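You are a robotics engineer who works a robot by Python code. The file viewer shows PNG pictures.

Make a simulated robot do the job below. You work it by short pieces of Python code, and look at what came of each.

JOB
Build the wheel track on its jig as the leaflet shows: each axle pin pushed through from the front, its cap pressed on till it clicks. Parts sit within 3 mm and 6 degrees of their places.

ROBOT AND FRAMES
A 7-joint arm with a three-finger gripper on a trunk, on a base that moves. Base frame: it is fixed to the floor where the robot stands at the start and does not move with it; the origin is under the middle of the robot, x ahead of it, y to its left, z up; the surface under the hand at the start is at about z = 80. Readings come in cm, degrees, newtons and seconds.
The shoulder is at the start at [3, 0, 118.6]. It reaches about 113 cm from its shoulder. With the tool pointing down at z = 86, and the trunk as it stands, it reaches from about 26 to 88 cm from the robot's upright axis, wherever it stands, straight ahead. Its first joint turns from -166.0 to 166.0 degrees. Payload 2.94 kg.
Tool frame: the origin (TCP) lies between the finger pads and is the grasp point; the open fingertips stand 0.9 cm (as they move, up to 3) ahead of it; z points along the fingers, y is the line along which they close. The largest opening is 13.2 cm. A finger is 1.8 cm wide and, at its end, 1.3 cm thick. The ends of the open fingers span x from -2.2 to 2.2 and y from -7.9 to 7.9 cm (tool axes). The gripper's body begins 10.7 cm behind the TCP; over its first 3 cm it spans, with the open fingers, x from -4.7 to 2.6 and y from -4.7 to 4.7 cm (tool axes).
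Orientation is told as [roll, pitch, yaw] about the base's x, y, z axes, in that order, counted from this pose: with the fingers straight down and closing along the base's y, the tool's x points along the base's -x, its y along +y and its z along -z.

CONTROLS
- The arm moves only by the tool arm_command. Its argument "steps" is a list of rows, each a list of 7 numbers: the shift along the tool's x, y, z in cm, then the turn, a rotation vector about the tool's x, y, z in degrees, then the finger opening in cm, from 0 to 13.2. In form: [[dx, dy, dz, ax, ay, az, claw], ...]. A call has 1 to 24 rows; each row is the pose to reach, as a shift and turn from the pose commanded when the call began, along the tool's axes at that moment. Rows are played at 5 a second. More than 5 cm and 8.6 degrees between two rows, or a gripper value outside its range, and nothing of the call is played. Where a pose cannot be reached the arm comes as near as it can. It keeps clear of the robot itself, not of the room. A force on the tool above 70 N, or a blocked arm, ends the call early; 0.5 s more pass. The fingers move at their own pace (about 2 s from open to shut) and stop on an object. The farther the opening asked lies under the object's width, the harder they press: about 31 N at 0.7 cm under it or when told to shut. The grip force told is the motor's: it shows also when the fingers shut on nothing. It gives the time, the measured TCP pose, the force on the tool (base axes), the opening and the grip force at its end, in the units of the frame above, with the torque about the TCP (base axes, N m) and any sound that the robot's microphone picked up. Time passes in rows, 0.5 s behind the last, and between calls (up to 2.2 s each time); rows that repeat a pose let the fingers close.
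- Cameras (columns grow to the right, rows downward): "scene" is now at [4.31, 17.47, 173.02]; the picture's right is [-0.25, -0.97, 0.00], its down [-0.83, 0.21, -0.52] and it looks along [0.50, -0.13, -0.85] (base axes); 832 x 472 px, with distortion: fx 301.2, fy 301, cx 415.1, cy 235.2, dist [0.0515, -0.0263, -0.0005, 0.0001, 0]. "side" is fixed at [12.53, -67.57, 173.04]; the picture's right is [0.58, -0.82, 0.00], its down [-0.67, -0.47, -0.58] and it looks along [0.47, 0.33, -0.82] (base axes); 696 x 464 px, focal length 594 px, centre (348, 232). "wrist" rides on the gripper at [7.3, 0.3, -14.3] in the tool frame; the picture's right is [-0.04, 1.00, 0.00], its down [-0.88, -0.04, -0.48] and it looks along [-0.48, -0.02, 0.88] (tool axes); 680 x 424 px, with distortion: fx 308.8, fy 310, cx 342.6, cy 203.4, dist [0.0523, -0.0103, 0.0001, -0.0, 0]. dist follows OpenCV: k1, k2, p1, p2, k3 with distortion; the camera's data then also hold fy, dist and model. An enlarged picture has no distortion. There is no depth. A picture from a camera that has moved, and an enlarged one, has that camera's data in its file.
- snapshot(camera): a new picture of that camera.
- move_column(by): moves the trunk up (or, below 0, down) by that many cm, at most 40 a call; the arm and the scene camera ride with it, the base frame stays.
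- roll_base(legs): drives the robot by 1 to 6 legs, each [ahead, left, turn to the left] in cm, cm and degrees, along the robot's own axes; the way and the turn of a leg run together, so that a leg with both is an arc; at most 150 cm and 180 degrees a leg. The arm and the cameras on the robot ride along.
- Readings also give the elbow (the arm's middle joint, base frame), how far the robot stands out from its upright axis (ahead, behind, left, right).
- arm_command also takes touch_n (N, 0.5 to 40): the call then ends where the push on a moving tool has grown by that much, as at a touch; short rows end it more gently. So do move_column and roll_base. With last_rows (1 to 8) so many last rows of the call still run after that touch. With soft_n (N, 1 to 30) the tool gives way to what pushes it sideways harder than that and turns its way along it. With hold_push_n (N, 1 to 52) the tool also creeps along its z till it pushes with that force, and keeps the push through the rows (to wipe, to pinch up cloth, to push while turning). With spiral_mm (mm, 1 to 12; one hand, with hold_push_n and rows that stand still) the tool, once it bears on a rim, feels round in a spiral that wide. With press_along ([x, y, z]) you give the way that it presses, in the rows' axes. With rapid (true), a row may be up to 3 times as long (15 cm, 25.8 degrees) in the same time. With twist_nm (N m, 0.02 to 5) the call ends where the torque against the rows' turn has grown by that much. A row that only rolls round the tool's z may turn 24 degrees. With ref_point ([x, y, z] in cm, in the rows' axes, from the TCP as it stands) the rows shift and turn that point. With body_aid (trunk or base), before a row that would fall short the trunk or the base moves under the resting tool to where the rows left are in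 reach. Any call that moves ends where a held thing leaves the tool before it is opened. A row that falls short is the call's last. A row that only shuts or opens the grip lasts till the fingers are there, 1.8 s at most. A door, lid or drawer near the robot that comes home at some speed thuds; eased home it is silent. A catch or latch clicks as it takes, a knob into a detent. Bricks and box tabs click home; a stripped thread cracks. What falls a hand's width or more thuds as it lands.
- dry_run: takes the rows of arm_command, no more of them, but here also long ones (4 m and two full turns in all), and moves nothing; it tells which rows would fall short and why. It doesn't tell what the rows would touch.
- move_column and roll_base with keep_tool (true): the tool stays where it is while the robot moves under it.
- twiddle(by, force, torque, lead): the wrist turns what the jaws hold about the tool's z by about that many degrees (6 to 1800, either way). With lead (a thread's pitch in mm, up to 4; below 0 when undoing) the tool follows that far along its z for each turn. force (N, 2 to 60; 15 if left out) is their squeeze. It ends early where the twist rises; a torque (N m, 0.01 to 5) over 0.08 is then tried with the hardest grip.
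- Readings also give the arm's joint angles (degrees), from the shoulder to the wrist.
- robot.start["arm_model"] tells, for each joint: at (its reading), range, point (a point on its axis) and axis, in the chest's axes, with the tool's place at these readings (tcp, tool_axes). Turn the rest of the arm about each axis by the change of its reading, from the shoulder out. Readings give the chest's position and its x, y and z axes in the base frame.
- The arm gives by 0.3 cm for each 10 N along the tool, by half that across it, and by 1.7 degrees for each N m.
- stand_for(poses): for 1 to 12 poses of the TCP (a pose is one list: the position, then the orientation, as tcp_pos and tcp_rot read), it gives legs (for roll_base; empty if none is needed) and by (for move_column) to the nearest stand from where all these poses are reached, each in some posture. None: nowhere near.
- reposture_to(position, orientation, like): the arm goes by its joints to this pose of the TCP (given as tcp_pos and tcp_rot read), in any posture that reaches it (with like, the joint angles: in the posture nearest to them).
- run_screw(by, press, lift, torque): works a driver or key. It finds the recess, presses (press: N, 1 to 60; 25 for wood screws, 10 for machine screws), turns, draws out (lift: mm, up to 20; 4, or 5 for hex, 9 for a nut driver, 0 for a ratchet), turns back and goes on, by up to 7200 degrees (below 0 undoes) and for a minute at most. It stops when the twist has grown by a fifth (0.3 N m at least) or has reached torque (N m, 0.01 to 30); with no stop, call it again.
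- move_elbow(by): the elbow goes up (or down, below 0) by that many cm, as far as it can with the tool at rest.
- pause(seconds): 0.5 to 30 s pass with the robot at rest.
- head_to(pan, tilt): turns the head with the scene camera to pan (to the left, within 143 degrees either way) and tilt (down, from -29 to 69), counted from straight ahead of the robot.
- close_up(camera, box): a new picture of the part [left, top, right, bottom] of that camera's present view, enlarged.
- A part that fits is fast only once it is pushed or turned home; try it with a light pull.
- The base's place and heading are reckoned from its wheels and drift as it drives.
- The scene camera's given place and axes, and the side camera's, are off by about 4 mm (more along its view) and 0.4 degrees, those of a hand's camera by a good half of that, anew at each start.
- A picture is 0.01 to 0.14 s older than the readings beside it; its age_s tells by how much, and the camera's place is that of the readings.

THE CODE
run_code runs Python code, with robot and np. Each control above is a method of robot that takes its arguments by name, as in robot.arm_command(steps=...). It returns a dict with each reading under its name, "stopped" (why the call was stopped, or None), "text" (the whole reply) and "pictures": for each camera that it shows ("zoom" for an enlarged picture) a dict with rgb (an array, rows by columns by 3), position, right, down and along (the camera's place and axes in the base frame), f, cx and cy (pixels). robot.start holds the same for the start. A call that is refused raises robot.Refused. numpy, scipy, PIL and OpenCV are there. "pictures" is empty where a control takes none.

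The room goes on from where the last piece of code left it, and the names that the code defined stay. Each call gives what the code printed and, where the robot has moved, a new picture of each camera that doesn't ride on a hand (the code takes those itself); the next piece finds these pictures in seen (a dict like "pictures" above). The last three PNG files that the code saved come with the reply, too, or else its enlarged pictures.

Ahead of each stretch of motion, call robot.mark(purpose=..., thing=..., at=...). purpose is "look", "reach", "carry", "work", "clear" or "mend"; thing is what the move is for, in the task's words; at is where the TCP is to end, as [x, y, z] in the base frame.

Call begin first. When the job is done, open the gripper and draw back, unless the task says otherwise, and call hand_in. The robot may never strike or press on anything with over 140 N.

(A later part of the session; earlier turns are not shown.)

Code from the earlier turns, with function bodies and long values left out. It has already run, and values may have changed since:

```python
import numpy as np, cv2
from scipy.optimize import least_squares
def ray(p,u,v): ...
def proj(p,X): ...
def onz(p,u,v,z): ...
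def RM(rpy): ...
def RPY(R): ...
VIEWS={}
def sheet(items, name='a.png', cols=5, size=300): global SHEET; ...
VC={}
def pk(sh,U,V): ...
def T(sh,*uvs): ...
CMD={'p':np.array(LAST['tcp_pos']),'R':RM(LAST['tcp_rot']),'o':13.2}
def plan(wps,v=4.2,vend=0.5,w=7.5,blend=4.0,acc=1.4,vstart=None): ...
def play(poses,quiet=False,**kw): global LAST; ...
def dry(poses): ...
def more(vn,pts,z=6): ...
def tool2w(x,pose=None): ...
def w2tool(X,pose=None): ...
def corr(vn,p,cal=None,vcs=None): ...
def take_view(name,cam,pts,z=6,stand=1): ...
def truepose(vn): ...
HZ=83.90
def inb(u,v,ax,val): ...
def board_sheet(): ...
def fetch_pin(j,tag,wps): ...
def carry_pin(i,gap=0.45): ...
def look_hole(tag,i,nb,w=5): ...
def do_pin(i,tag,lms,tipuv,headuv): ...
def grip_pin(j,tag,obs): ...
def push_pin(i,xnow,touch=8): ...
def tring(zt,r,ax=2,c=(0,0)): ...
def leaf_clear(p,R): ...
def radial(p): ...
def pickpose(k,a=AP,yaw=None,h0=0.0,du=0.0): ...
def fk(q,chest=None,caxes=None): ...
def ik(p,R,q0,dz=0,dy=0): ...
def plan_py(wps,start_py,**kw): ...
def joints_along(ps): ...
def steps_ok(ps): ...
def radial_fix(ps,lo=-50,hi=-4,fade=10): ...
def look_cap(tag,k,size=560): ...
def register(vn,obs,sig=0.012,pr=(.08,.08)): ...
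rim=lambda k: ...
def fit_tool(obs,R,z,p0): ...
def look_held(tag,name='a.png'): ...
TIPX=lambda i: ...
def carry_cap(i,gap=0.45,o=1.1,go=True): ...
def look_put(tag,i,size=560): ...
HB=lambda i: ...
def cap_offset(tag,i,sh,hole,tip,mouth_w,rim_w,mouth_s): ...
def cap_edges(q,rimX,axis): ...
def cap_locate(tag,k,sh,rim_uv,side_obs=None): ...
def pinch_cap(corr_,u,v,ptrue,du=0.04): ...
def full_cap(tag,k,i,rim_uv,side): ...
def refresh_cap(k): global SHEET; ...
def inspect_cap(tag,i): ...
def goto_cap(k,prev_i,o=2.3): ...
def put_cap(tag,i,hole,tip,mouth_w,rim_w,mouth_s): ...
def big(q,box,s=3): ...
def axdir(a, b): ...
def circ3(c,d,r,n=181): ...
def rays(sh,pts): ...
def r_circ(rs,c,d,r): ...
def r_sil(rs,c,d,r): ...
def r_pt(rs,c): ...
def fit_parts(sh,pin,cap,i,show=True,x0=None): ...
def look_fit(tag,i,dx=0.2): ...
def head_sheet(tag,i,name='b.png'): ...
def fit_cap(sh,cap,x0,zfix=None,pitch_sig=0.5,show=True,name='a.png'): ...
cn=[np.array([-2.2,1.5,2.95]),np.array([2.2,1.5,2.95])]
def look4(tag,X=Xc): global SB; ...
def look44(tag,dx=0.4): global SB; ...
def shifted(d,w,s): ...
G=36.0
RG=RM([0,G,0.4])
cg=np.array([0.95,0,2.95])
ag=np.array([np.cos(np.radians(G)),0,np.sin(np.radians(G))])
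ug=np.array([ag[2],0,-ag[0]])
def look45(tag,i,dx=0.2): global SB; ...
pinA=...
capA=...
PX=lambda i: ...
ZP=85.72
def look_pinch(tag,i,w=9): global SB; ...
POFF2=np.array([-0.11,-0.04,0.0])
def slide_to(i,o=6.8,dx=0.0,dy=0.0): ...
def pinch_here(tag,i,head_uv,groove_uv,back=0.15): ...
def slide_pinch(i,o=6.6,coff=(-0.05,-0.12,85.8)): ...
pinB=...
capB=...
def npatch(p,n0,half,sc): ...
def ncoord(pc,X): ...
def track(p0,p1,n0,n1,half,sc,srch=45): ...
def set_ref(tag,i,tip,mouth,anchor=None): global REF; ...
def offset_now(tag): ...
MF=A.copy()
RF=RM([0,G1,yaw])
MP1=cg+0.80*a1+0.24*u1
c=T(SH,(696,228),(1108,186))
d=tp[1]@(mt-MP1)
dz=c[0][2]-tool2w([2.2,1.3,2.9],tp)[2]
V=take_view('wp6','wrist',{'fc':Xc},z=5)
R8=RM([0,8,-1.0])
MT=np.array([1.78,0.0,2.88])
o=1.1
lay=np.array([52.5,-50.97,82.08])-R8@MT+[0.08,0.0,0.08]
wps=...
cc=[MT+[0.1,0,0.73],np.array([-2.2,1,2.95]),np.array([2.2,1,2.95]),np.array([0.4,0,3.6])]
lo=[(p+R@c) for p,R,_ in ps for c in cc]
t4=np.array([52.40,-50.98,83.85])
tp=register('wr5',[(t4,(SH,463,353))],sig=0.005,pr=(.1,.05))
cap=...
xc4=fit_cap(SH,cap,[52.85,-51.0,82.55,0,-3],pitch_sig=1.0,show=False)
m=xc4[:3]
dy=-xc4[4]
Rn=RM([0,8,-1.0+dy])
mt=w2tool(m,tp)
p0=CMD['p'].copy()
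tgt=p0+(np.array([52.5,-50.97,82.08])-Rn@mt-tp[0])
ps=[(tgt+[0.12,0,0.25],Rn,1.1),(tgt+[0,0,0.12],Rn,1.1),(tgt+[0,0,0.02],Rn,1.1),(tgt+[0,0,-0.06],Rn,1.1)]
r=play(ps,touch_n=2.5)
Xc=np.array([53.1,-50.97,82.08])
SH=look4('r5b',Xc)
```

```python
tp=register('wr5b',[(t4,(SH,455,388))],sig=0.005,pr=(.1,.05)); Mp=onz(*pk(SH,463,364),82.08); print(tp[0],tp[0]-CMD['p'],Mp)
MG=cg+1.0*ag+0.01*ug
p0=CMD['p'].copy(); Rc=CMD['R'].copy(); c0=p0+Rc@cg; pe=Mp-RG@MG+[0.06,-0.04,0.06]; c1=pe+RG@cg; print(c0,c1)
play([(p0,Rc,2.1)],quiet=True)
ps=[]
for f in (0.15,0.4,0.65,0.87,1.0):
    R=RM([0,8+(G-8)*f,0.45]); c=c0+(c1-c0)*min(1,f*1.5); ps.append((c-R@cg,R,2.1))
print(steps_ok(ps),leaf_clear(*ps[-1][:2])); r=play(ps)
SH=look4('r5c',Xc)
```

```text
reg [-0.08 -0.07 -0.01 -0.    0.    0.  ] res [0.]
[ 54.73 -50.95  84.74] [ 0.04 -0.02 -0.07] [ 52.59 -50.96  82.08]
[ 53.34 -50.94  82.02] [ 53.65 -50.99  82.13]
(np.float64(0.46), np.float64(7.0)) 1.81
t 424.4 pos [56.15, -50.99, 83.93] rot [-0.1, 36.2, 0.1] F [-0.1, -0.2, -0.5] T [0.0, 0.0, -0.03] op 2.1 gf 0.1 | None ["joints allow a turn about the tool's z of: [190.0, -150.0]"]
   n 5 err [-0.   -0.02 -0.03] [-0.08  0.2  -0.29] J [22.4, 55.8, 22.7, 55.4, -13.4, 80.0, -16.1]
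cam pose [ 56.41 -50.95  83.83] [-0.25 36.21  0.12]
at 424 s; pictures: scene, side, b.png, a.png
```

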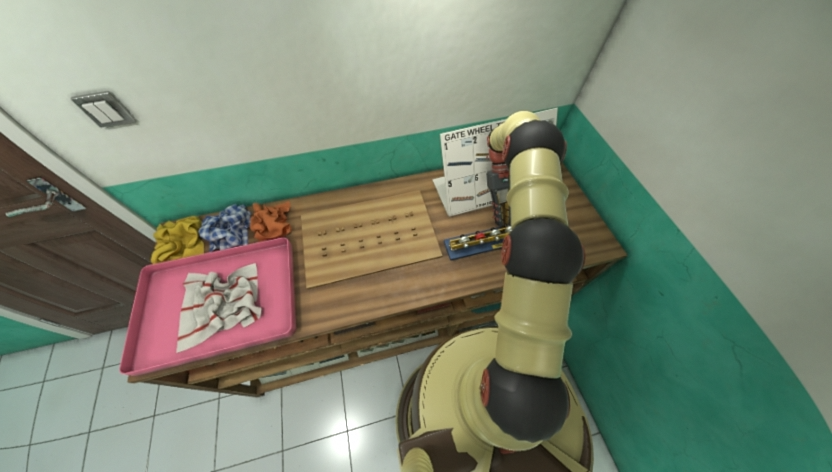

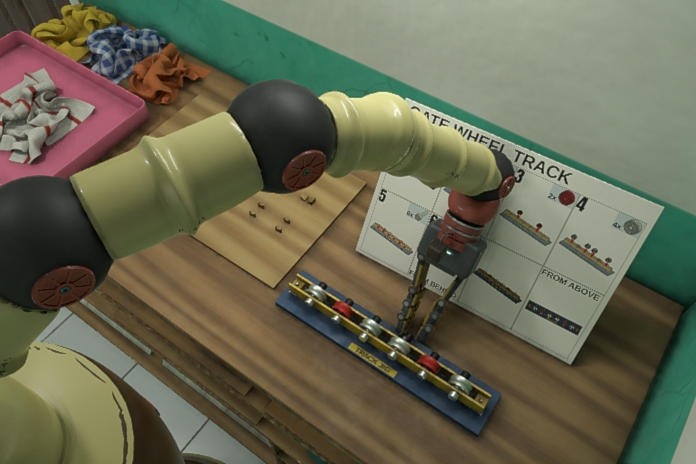

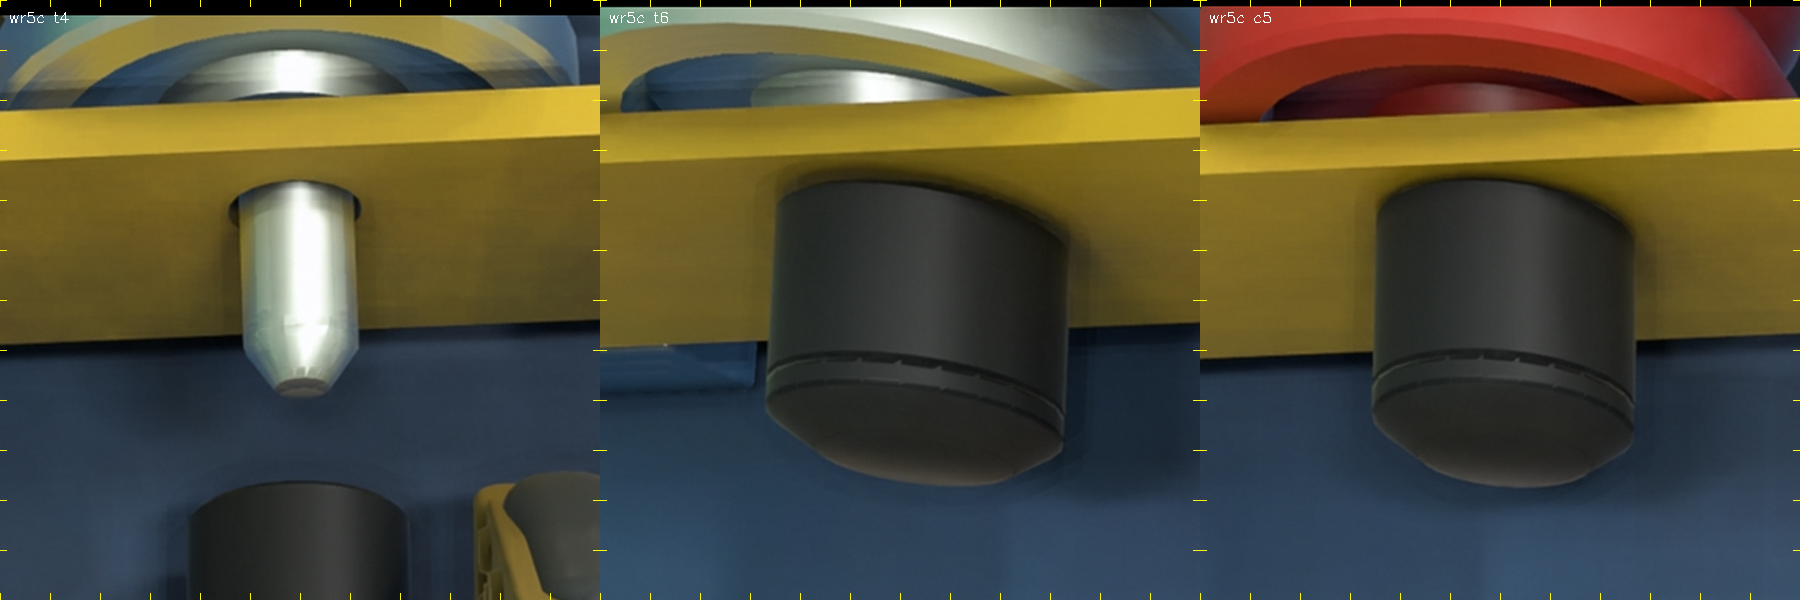

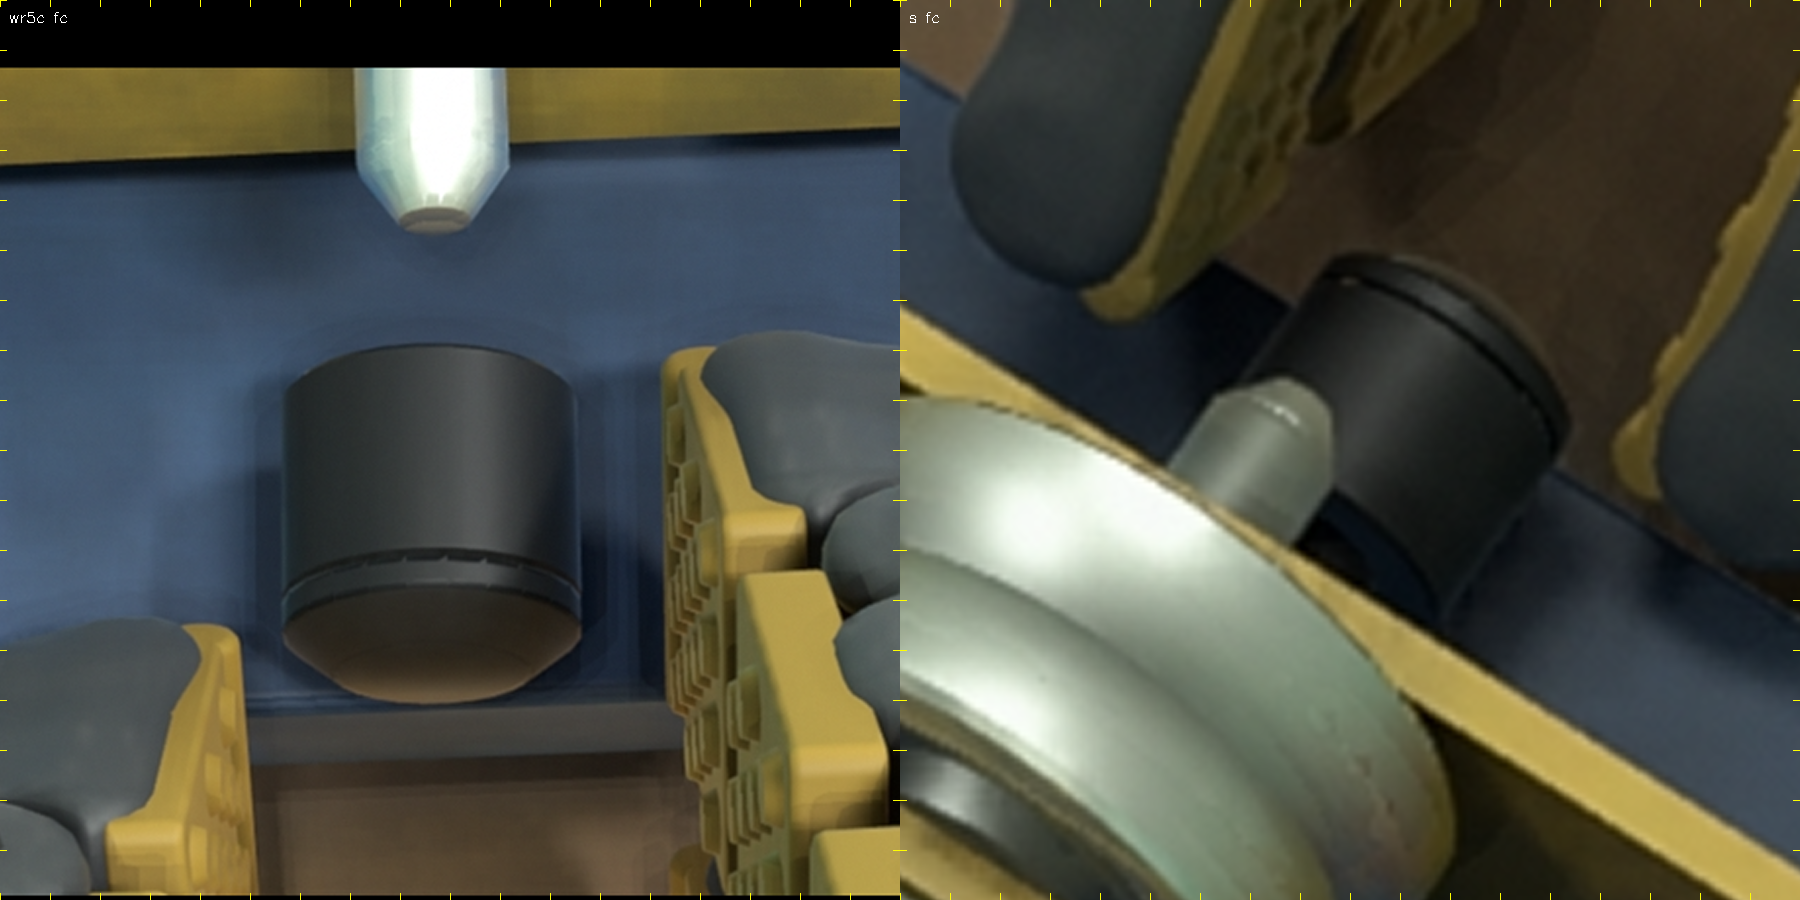

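```python
cap={'sil':[(283,415),(283,590),(577,410),(580,585),(1250,375),(1303,297),(1470,593),(1545,470)],'mouth':[(291,385),(340,359),(435,344),(510,352),(560,373)],'groove':[(345,562),(435,549),(525,557),(1382,289),(1462,326),(1522,380)]}
tp=register('wr5c',[(HB(3),(SB,295,209))],sig=0.005,pr=(.1,.05)); print(tp[0],tp[0]-CMD['p'])
xc4=fit_cap(SH,cap,[52.6,-51.05,82.08,0,0],zfix=(82.08,0.02),show=False)
# hand height from the side view, against the earlier regrip (known pose)
tpo=truepose('wr4b'); sc_=corr('s',VIEWS['s']['pics']['fc']); q=corr('s',SH[1])
def side_px(X): return proj(q,X)[0]+[900,0]
c_pair=np.array([2.2,1.1,2.9]); base_uv=side_px(tool2w(c_pair,tpo)); o_,d_=ray(corr('wr5c',SH[0]),450,450)
f=lambda t:side_px(tool2w(c_pair,tp)+d_*t[0])-base_uv-np.array([1120-1098,323-360])
s=least_squares(f,[0.]); print('along ray',s.x,s.fun); tp=(tp[0]+d_*s.x[0],tp[1]); VC['wr5c'][:3]+=d_*s.x[0]
xc4=fit_cap(SH,cap,[52.6,-51.05,82.08,0,0],zfix=(82.08,0.02),show=False)
mt=w2tool(xc4[:3],tp); print(tp[0],'mouth in tool',mt,'s',(mt-cg)@ag,'up',(mt-cg)@ug); d=tp[1]@(mt-(cg+0.97*ag+0.02*ug)); print(d)
```

```text
reg [-0.16  0.01  0.08 -0.    0.   -0.  ] res [0.]
[ 56.24 -50.94  83.91] [ 0.09  0.04 -0.05]
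mouth [52.618, -51.076, 82.045] pitch,yaw [1.04 0.17] rms 1.57 sd [0.005, 0.005, 0.009, 0.413, 0.388]
along ray [0.07] [1.94 0.66]
mouth [52.619, -51.076, 82.043] pitch,yaw [1.12 0.15] rms 1.63 sd [0.005, 0.005, 0.009, 0.42, 0.398]
[ 56.22 -50.94  83.84] mouth in tool [ 1.84 -0.11  3.58] s 1.0927896624612732 up 0.01403560446223589
[-0.12 -0.12 -0.01]
at 424 s; pictures: none, as the robot has not moved
```

```python
p0=CMD['p'].copy(); d=np.array([-0.10,-0.12,0.0]); Rc=CMD['R'].copy()
r=play([(p0+d,Rc,2.1),(p0+d,Rc,1.1)])
SH=look4('r5d',Xc)
```

```text
t 425.6 pos [56.03, -51.01, 83.92] rot [-0.1, 36.1, 0.0] F [-1.4, 0.9, 2.3] T [-0.01, 0.06, -0.02] op 1.45 gf 11.8 | None ["joints allow a turn about the tool's z of: [190.0, -150.0]"]
   n 2 err [-0.02  0.08 -0.04] [-0.08  0.1  -0.39] J [22.6, 55.7, 22.8, 55.5, -13.3, 79.8, -16.2]
cam pose [ 56.3  -51.05  83.93] [-0.2  36.01  0.  ]
at 426 s; pictures: scene, side, b.png, a.png
```

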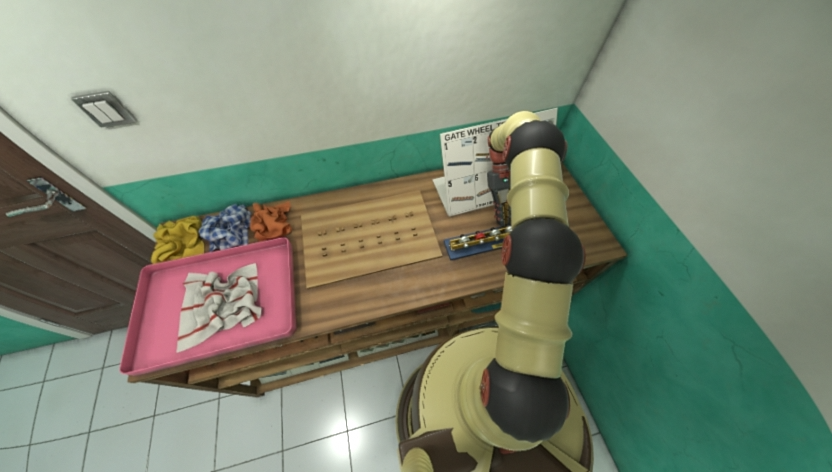

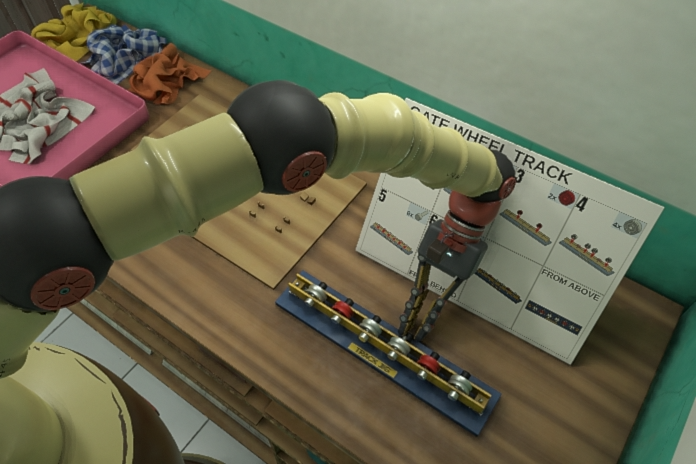

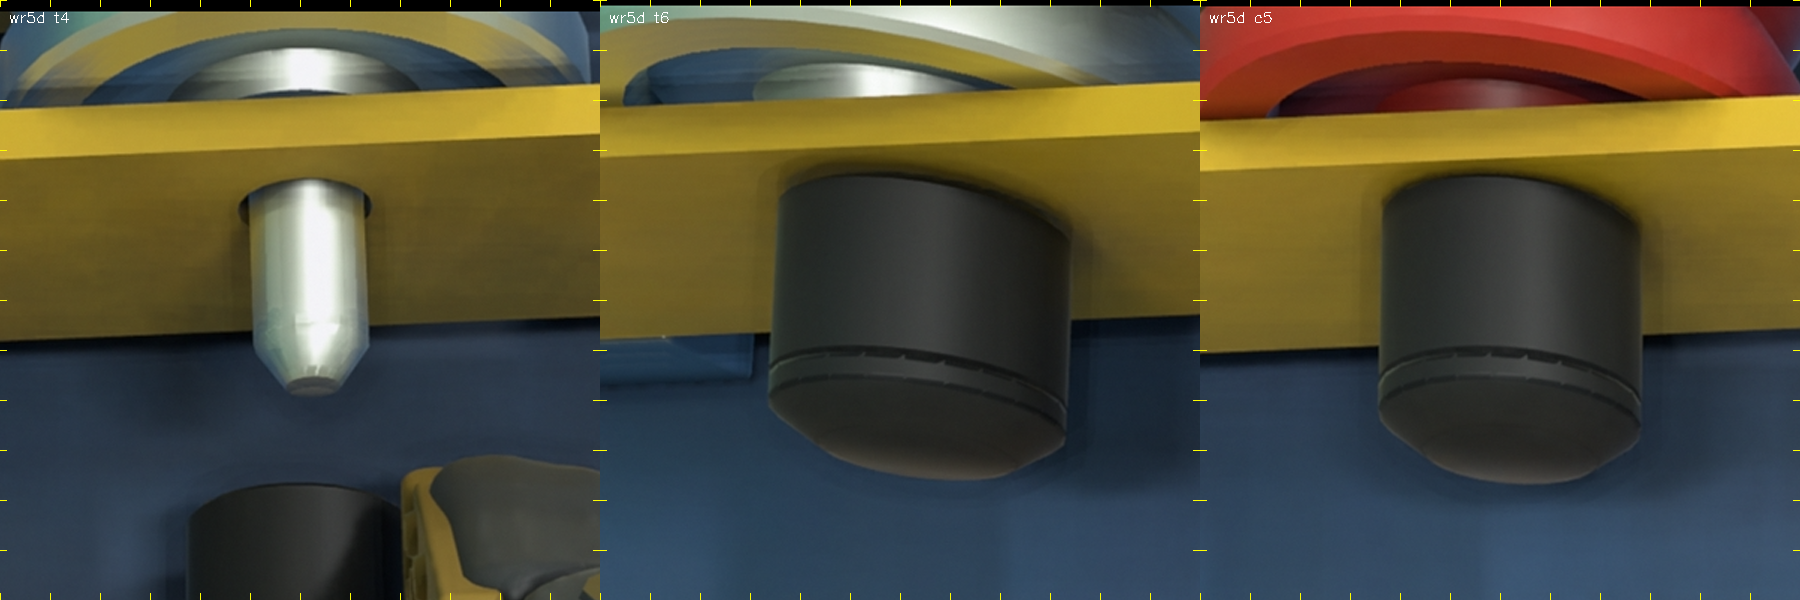

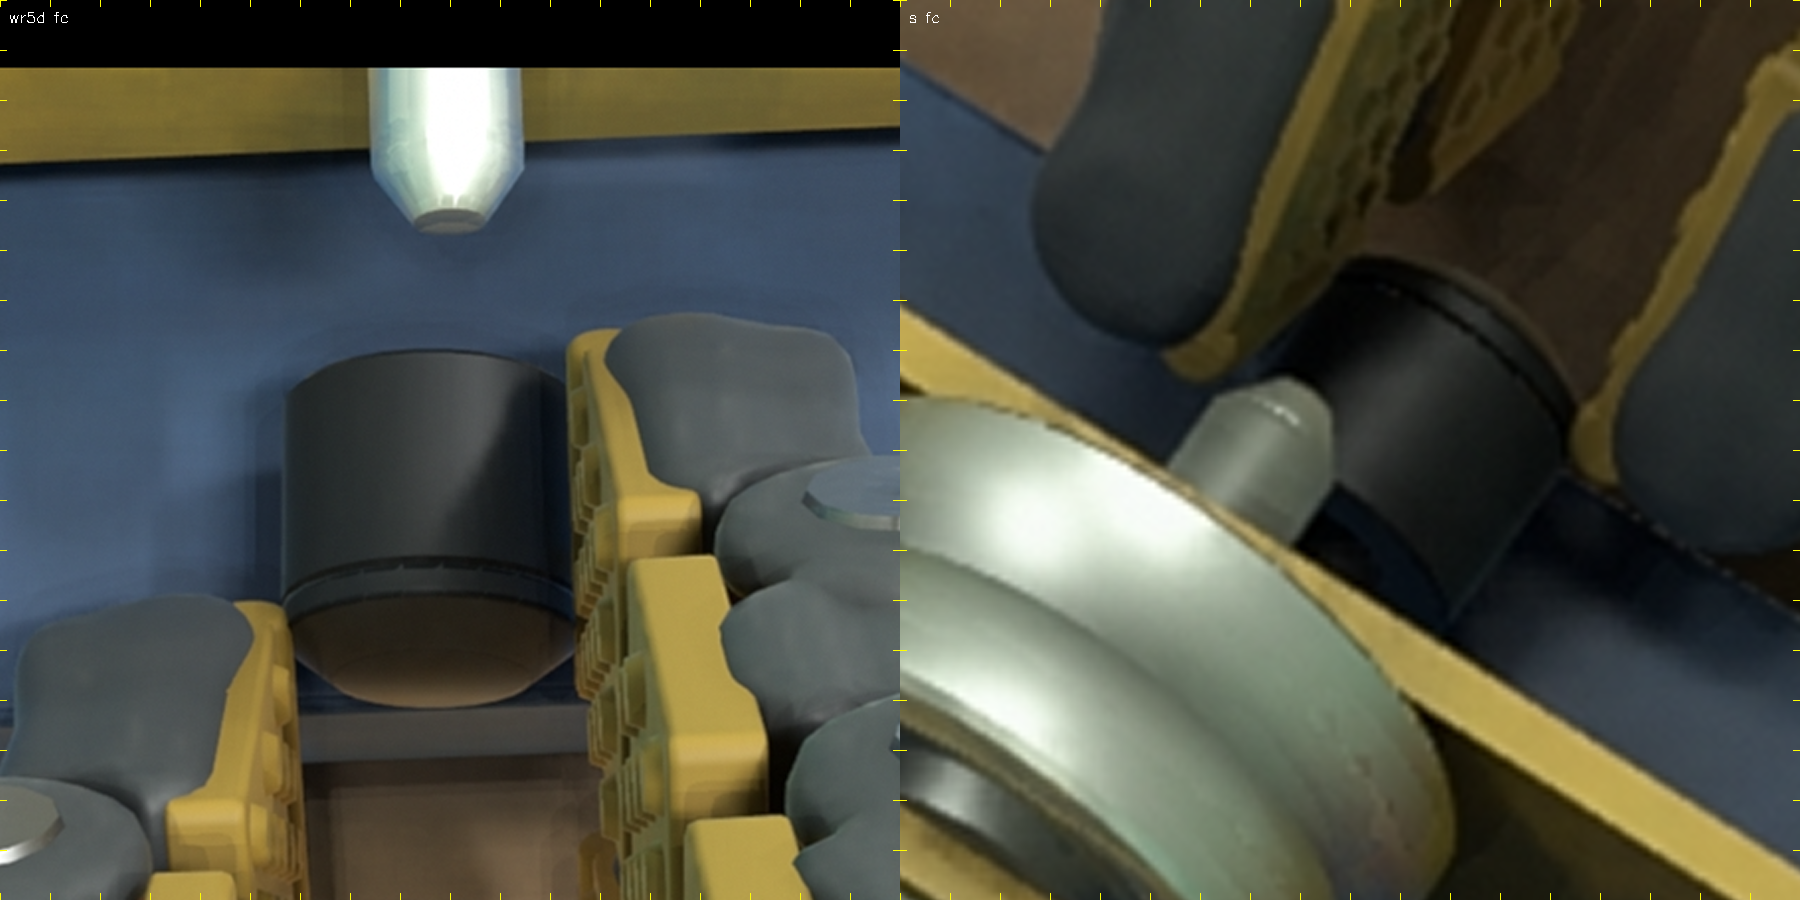

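```python
print(CMD, cn, POFF2 if 'POFF2' in globals() else None, HZ, ZP, [PX(i) for i in range(6)], [TIPX(i) for i in range(6)])
print(pinA,capA,pinB,capB)
```

```text
{'p': array([ 56.05, -51.09,  83.96]), 'R': array([[-0.81, -0.01, -0.59],
       [-0.01,  1.  , -0.  ],
       [ 0.59,  0.  , -0.81]]), 'o': 1.1} [array([-2.2 ,  1.5 ,  2.95]), array([2.2 , 1.5 , 2.95])] [-0.11 -0.04  0.  ] 83.9 85.72 [50.34, 50.328, 50.316, 50.304, 50.292, 50.28] [52.42, 52.408, 52.396, 52.384, 52.372, 52.36]
{'sil': [(377, 200), (381, 320), (551, 195), (554, 315), (1125, 630), (1150, 594), (1285, 715), (1300, 690)], 'flat': [(1243, 553), (1268, 562)], 'sh': [(468, 303), (382, 338), (555, 332), (1160, 578), (1307, 672)]} {'sil': [(287, 460), (294, 670), (1156, 403), (1228, 298), (1462, 625), (1575, 452)], 'mouth': [(312, 408), (362, 381), (412, 369), (472, 365), (532, 368), (592, 381), (645, 404), (1134, 462), (1156, 520), (1350, 658), (1396, 668), (1436, 657)], 'bore': [(1204, 512), (1232, 486), (1355, 590), (1307, 514)], 'groove': [(362, 644), (482, 628), (612, 639), (1377, 229), (1477, 285), (1547, 350)]} {'sil': [(365, 190), (368, 330), (540, 180), (543, 340), (1118, 660), (1152, 602), (1270, 757), (1303, 702)], 'tip': [(457, 422)], 'flat': [(1247, 560), (1272, 570)], 'sh': [(457, 327), (369, 362), (543, 357), (1163, 583), (1315, 680)]} {'sil': [(301, 560), (308, 775), (1176, 305), (1246, 196), (1495, 520), (1603, 347)], 'mouth': [(328, 512), (378, 484), (428, 472), (488, 467), (548, 470), (608, 484), (663, 507), (1155, 358), (1178, 414), (1240, 483), (1330, 538), (1425, 558), (1470, 549)], 'bore': [(1229, 405), (1257, 381), (1397, 483), (1360, 506), (1332, 407)], 'groove': [(378, 750), (498, 734), (628, 744), (1400, 122), (1500, 176), (1570, 240)]}
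at 426 s; pictures: none, as the robot has not moved
```

```python
sh=look4('r6a',np.array([53.0,-51.05,82.8]))
print(SB[0].keys())
```

```text
cam pose [ 56.3  -51.05  83.93] [-0.2  36.01  0.  ]
dict_keys(['position', 'right', 'down', 'along', 'f', 'cx', 'cy', 'age_s', 'rgb', 'view', 'sc'])
at 426 s; pictures: b.png, a.png
```

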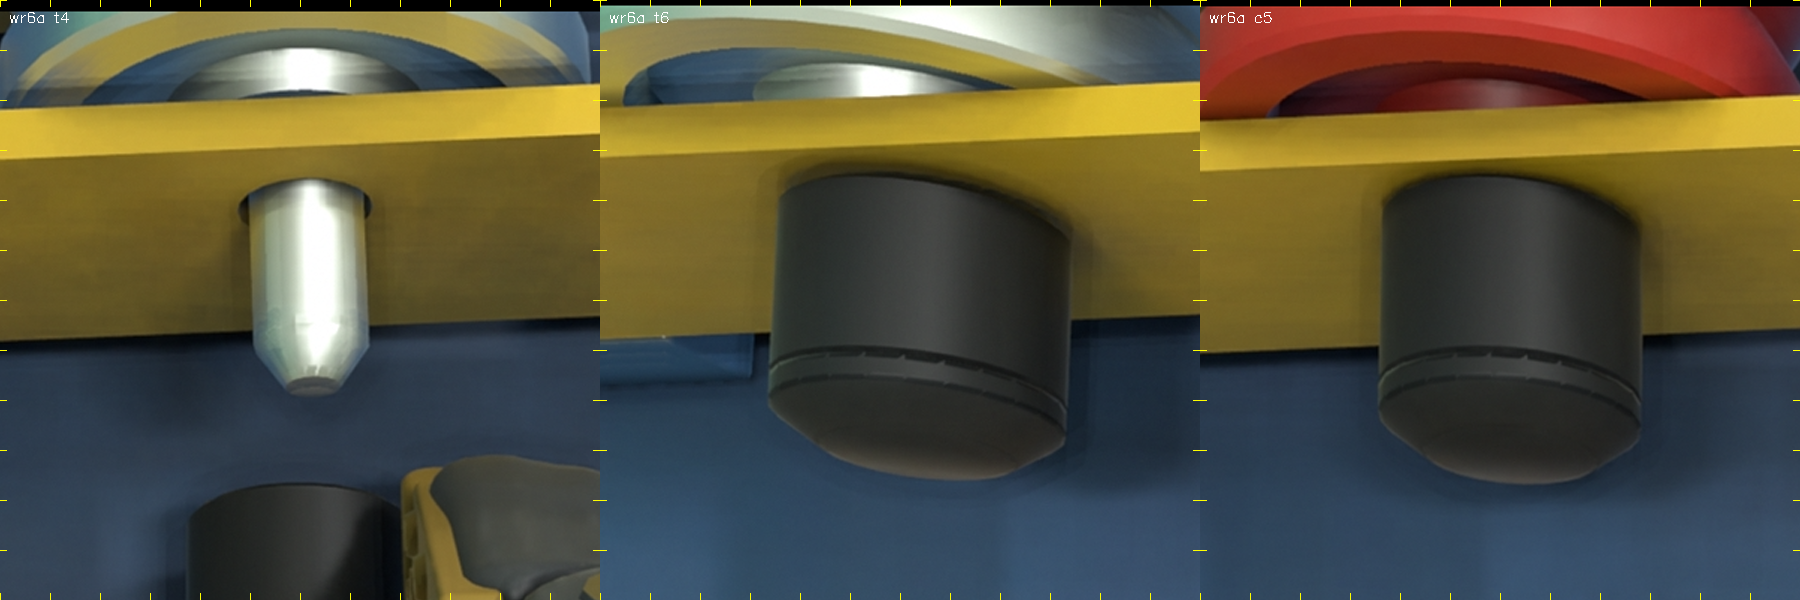

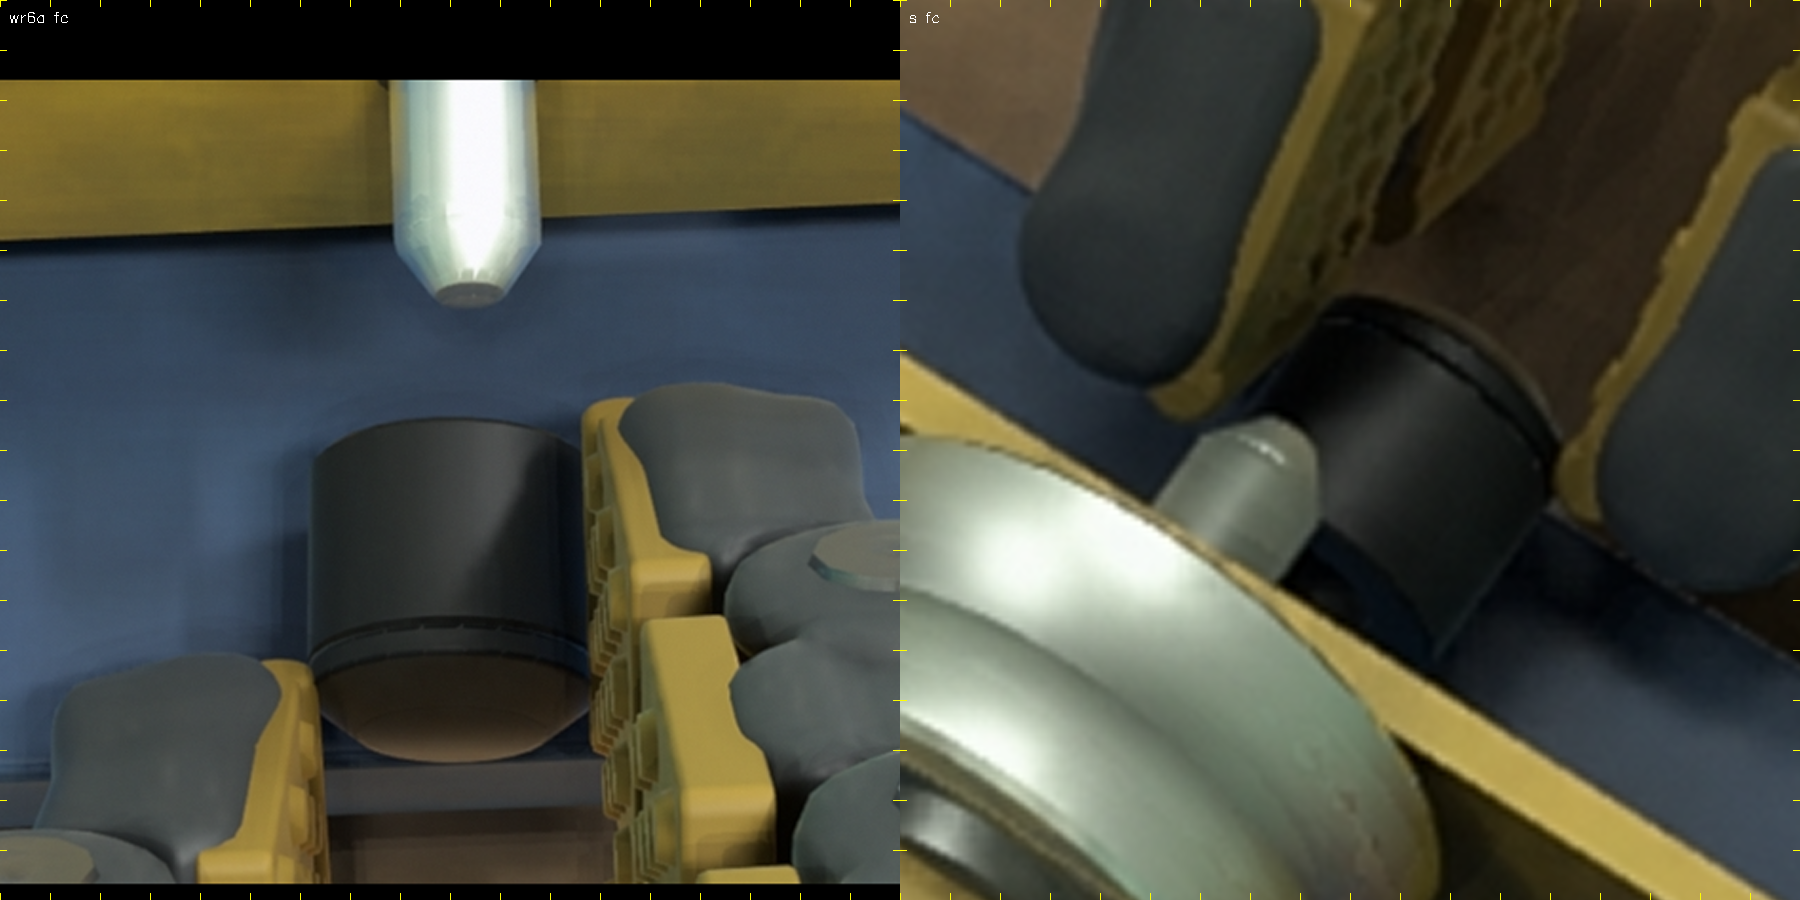

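```python
p0=CMD['p'].copy(); t=p0+np.array([0.0,0.13,1.87])
robot.mark(purpose='carry',thing='cap',at=list(t))
ps=[(p0+np.array([0.02,0.02,0.35]),CMD['R'],1.1),(p0+np.array([0.04,0.07,0.95]),CMD['R'],1.1),(p0+np.array([0.03,0.11,1.55]),CMD['R'],1.1),(t,CMD['R'],1.1)]
r=play(ps,touch_n=4)
SH=look45('r6b',3,0.2)
```

```text
t 426.8 pos [56.06, -51.05, 85.93] rot [-0.2, 35.8, 0.2] F [-0.6, 0.0, -0.1] T [0.02, -0.03, 0.01] op 1.45 gf 11.6 | None ["joints allow a turn about the tool's z of: [190.0, -150.0]"]
   n 4 err [ 0.01 -0.09  0.1 ] [-0.16 -0.2  -0.13] J [22.6, 53.5, 22.8, 56.9, -13.3, 80.2, -16.4]
cam pose [ 56.17 -50.97  85.78] [-0.31 35.87  0.02]
at 427 s; pictures: scene, side, b.png, a.png
```

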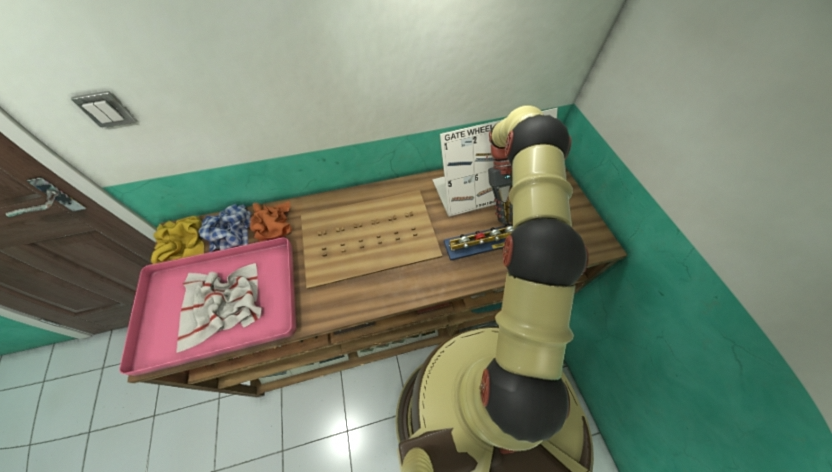

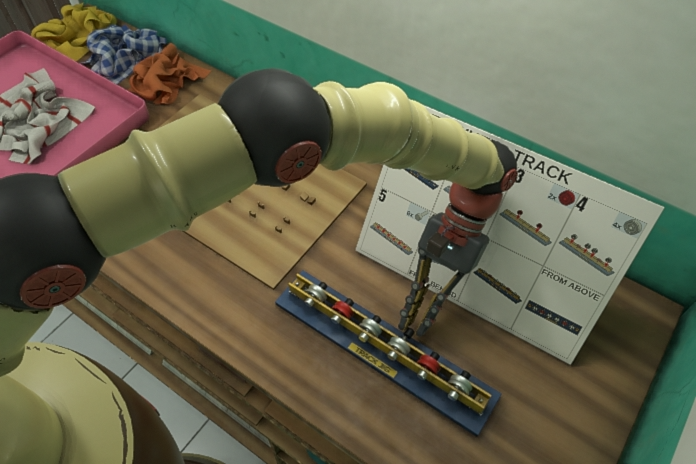

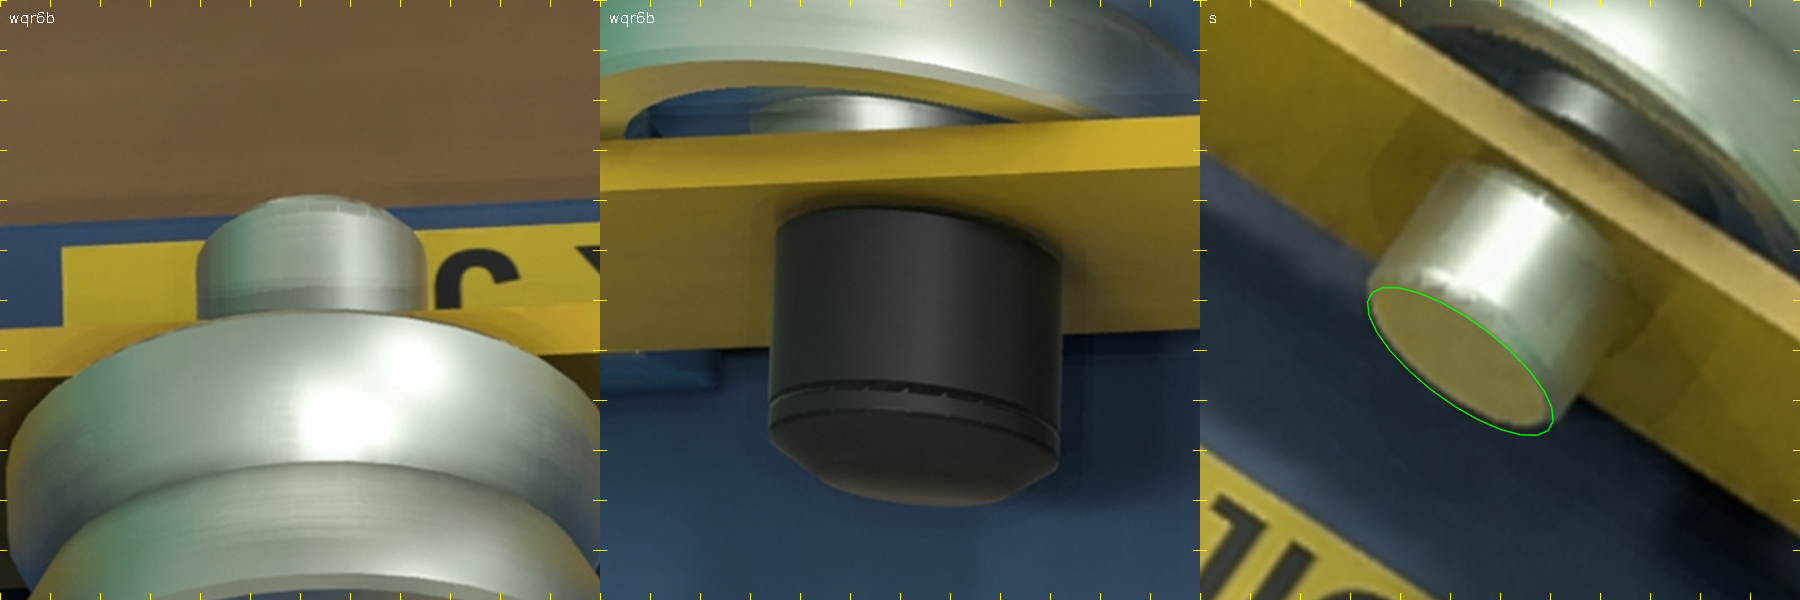

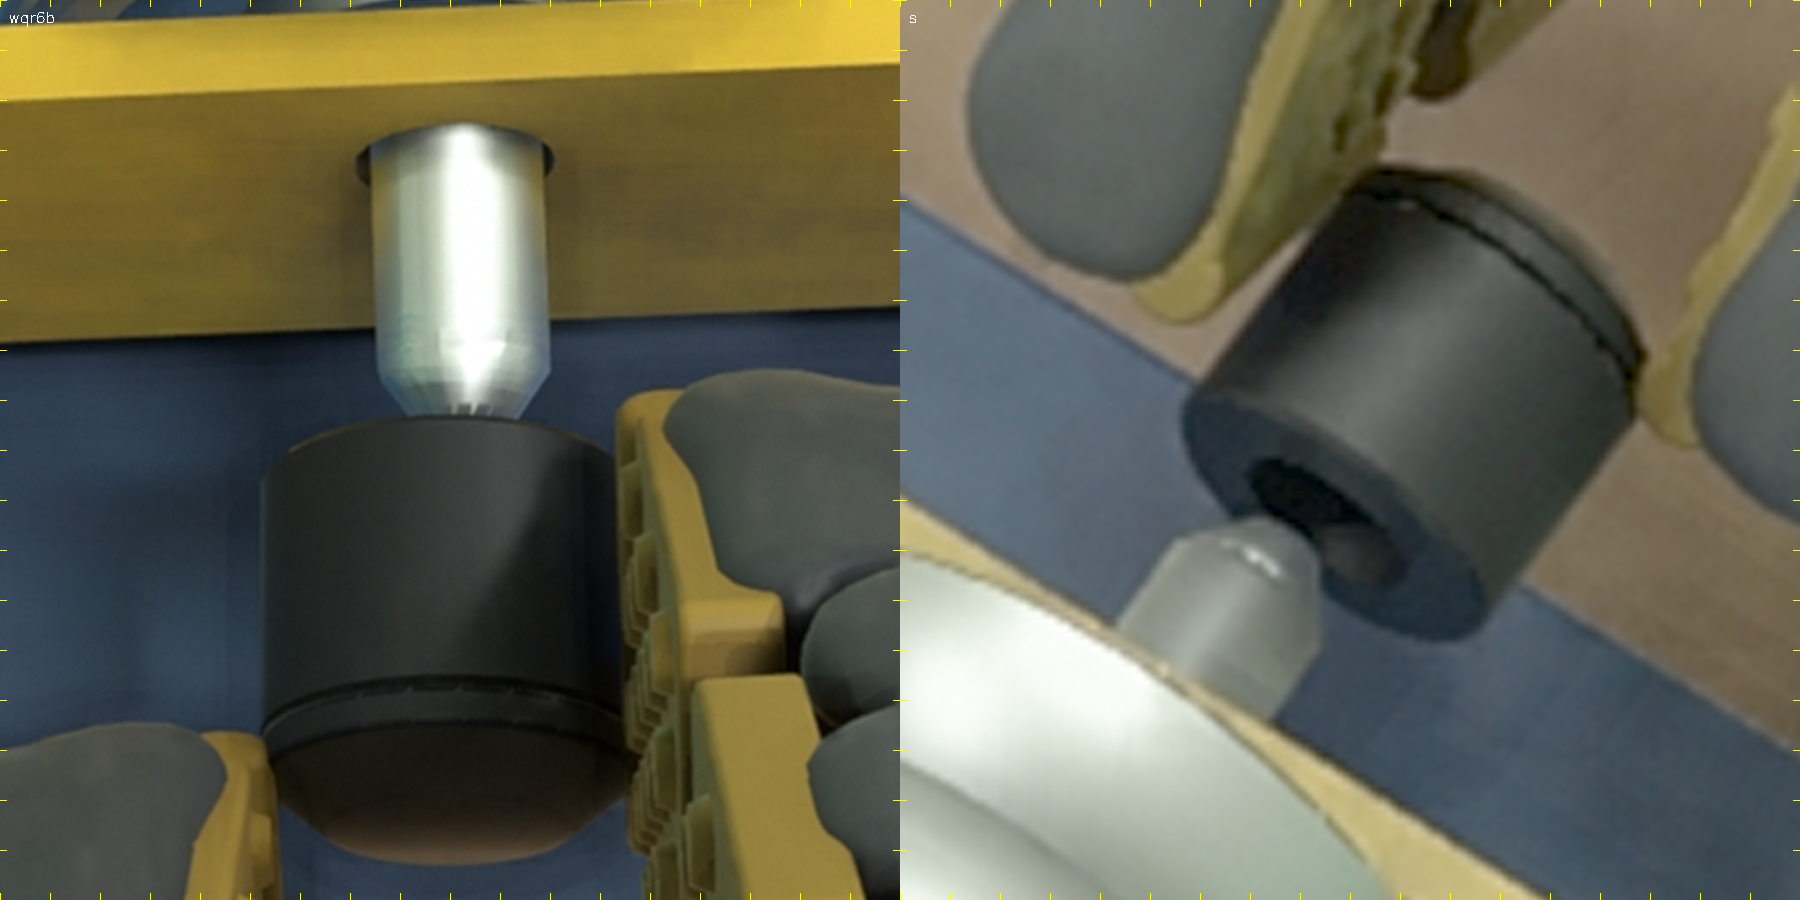

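```python
tp=register('wqr6b',[(HB(3),(SH,455,165))]); print(tp[0],RPY(tp[1]))
pin={'sil':[(372,200),(376,340),(546,200),(550,340),(1125,615),(1160,562),(1285,700),(1312,662)],'flat':[(1255,517),(1280,522)],'sh':[(465,342),(379,375),(550,372),(1175,540),(1322,632)]}
cap={'sil':[(262,500),(264,700),(1205,372),(1280,268),(1510,590),(1615,432)],'mouth':[(285,455),(335,428),(390,417),(450,414),(510,416),(565,430),(605,450),(1183,425),(1205,485),(1385,625),(1430,640),(1470,632)],'bore':[(1251,478),(1280,456),(1405,578),(1355,487)],'groove':[(335,700),(455,684),(580,697),(1420,205),(1520,262),(1595,330)]}
xf=fit_parts(SH,pin,cap,3,x0=np.array([52.40,-50.98,83.85,0,0,52.6,-50.98,83.9,0,1,.35,.27,.74,.37,.16,1.06]))
```

```text
reg [-0.08 -0.06  0.03 -0.    0.01  0.  ] res [0.]
[ 56.09 -51.03  85.82] [-0.31 35.88  0.02]
tip [ 52.42 -50.96  83.83] pitch,yaw [-0.68  0.17] | mouth [ 52.62 -51.06  83.86] pitch,yaw [ 1.93 -0.6 ] | dims [0.35 0.27 0.73 0.38 0.16 1.07] rms 0.72
mouth-tip [0.196, -0.1, 0.025]
at 427 s; pictures: a.png
```

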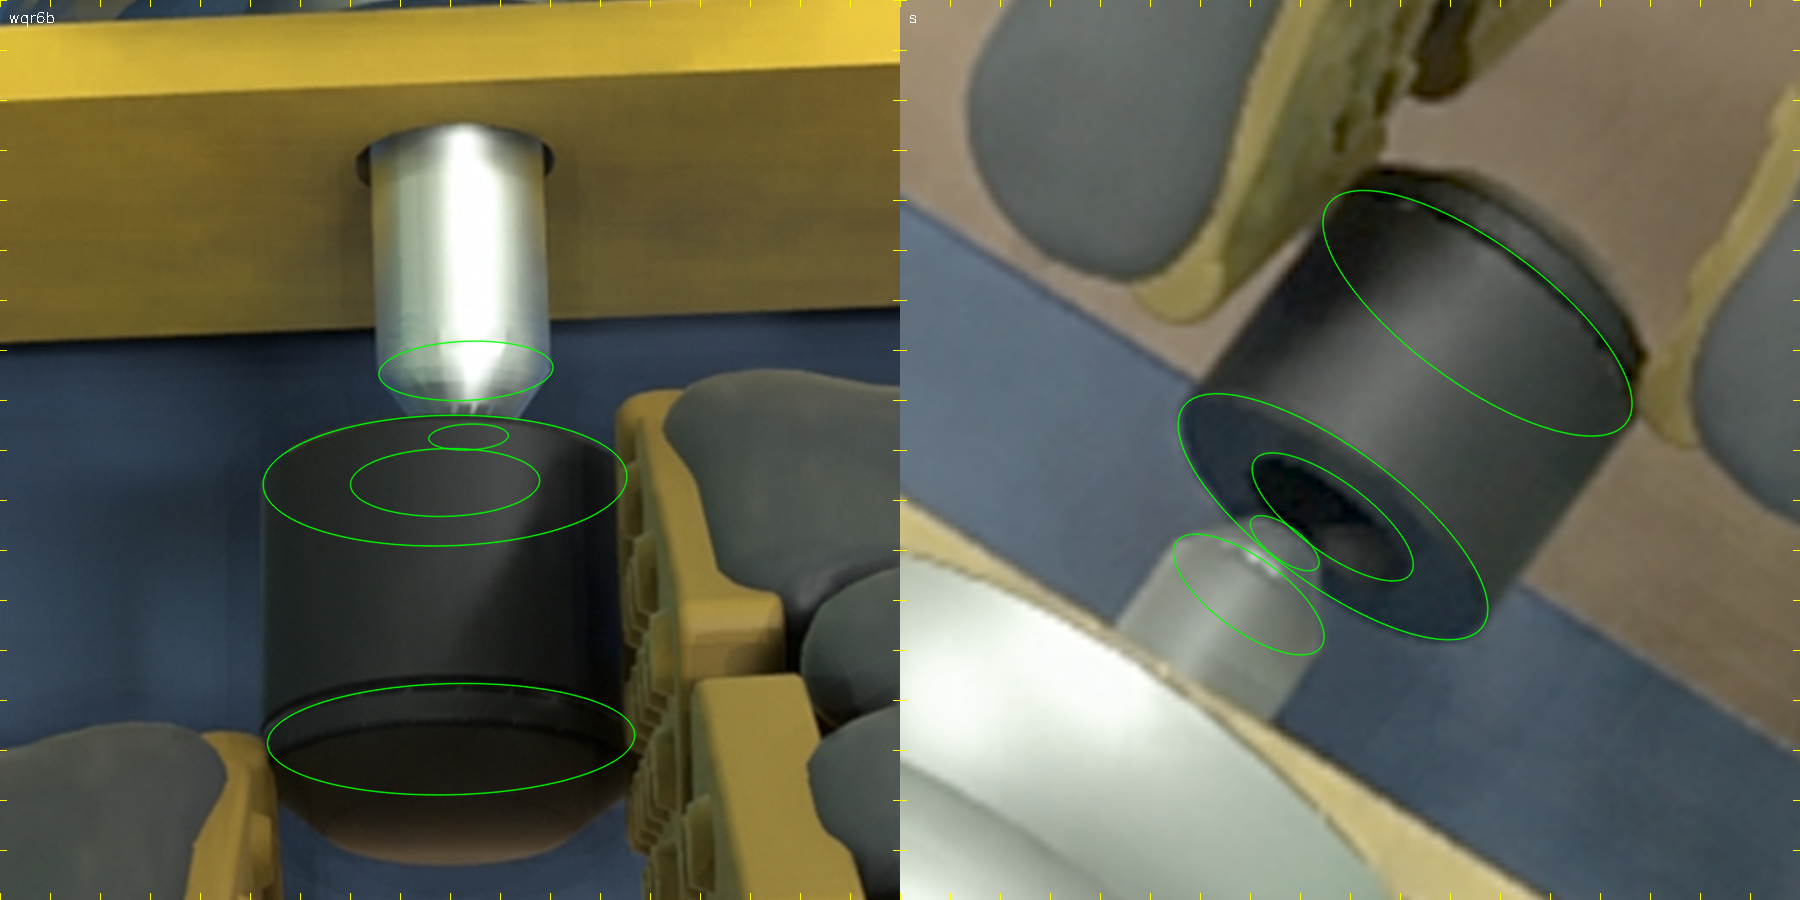

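```python
set_ref('r6b',3,xf[:3],xf[5:8])
p0=CMD['p'].copy(); t=p0+np.array([-0.29,0.10,0.035])
robot.mark(purpose='carry',thing='cap',at=list(t))
r=play([(p0+np.array([-0.10,0.10,0.035]),CMD['R'],1.1),(t,CMD['R'],1.1)])
SH=look45('r6c',3,0.2); off=offset_now('r6c')
```

```text
t 427.5 pos [55.67, -50.87, 85.84] rot [-0.2, 35.8, 0.2] F [0.6, -0.2, 0.9] T [-0.03, 0.01, 0.0] op 1.45 gf 11.8 | None ["joints allow a turn about the tool's z of: [190.0, -150.0]"]
   n 2 err [-0.09 -0.01 -0.02] [-0.16 -0.2  -0.13] J [22.5, 53.0, 23.2, 57.5, -13.3, 79.9, -16.2]
cam pose [ 55.85 -50.92  85.78] [-0.25 35.84  0.1 ]
match [0.97 0.92 0.9 ] slip [0.005, -0.001] res [-0.001, 0.0, 0.001, 0.0]
landing error [0.067, 0.029, -0.014]  mouth-tip [-0.028, 0.029, 0.046]
at 428 s; pictures: scene, side, b.png, a.png
```

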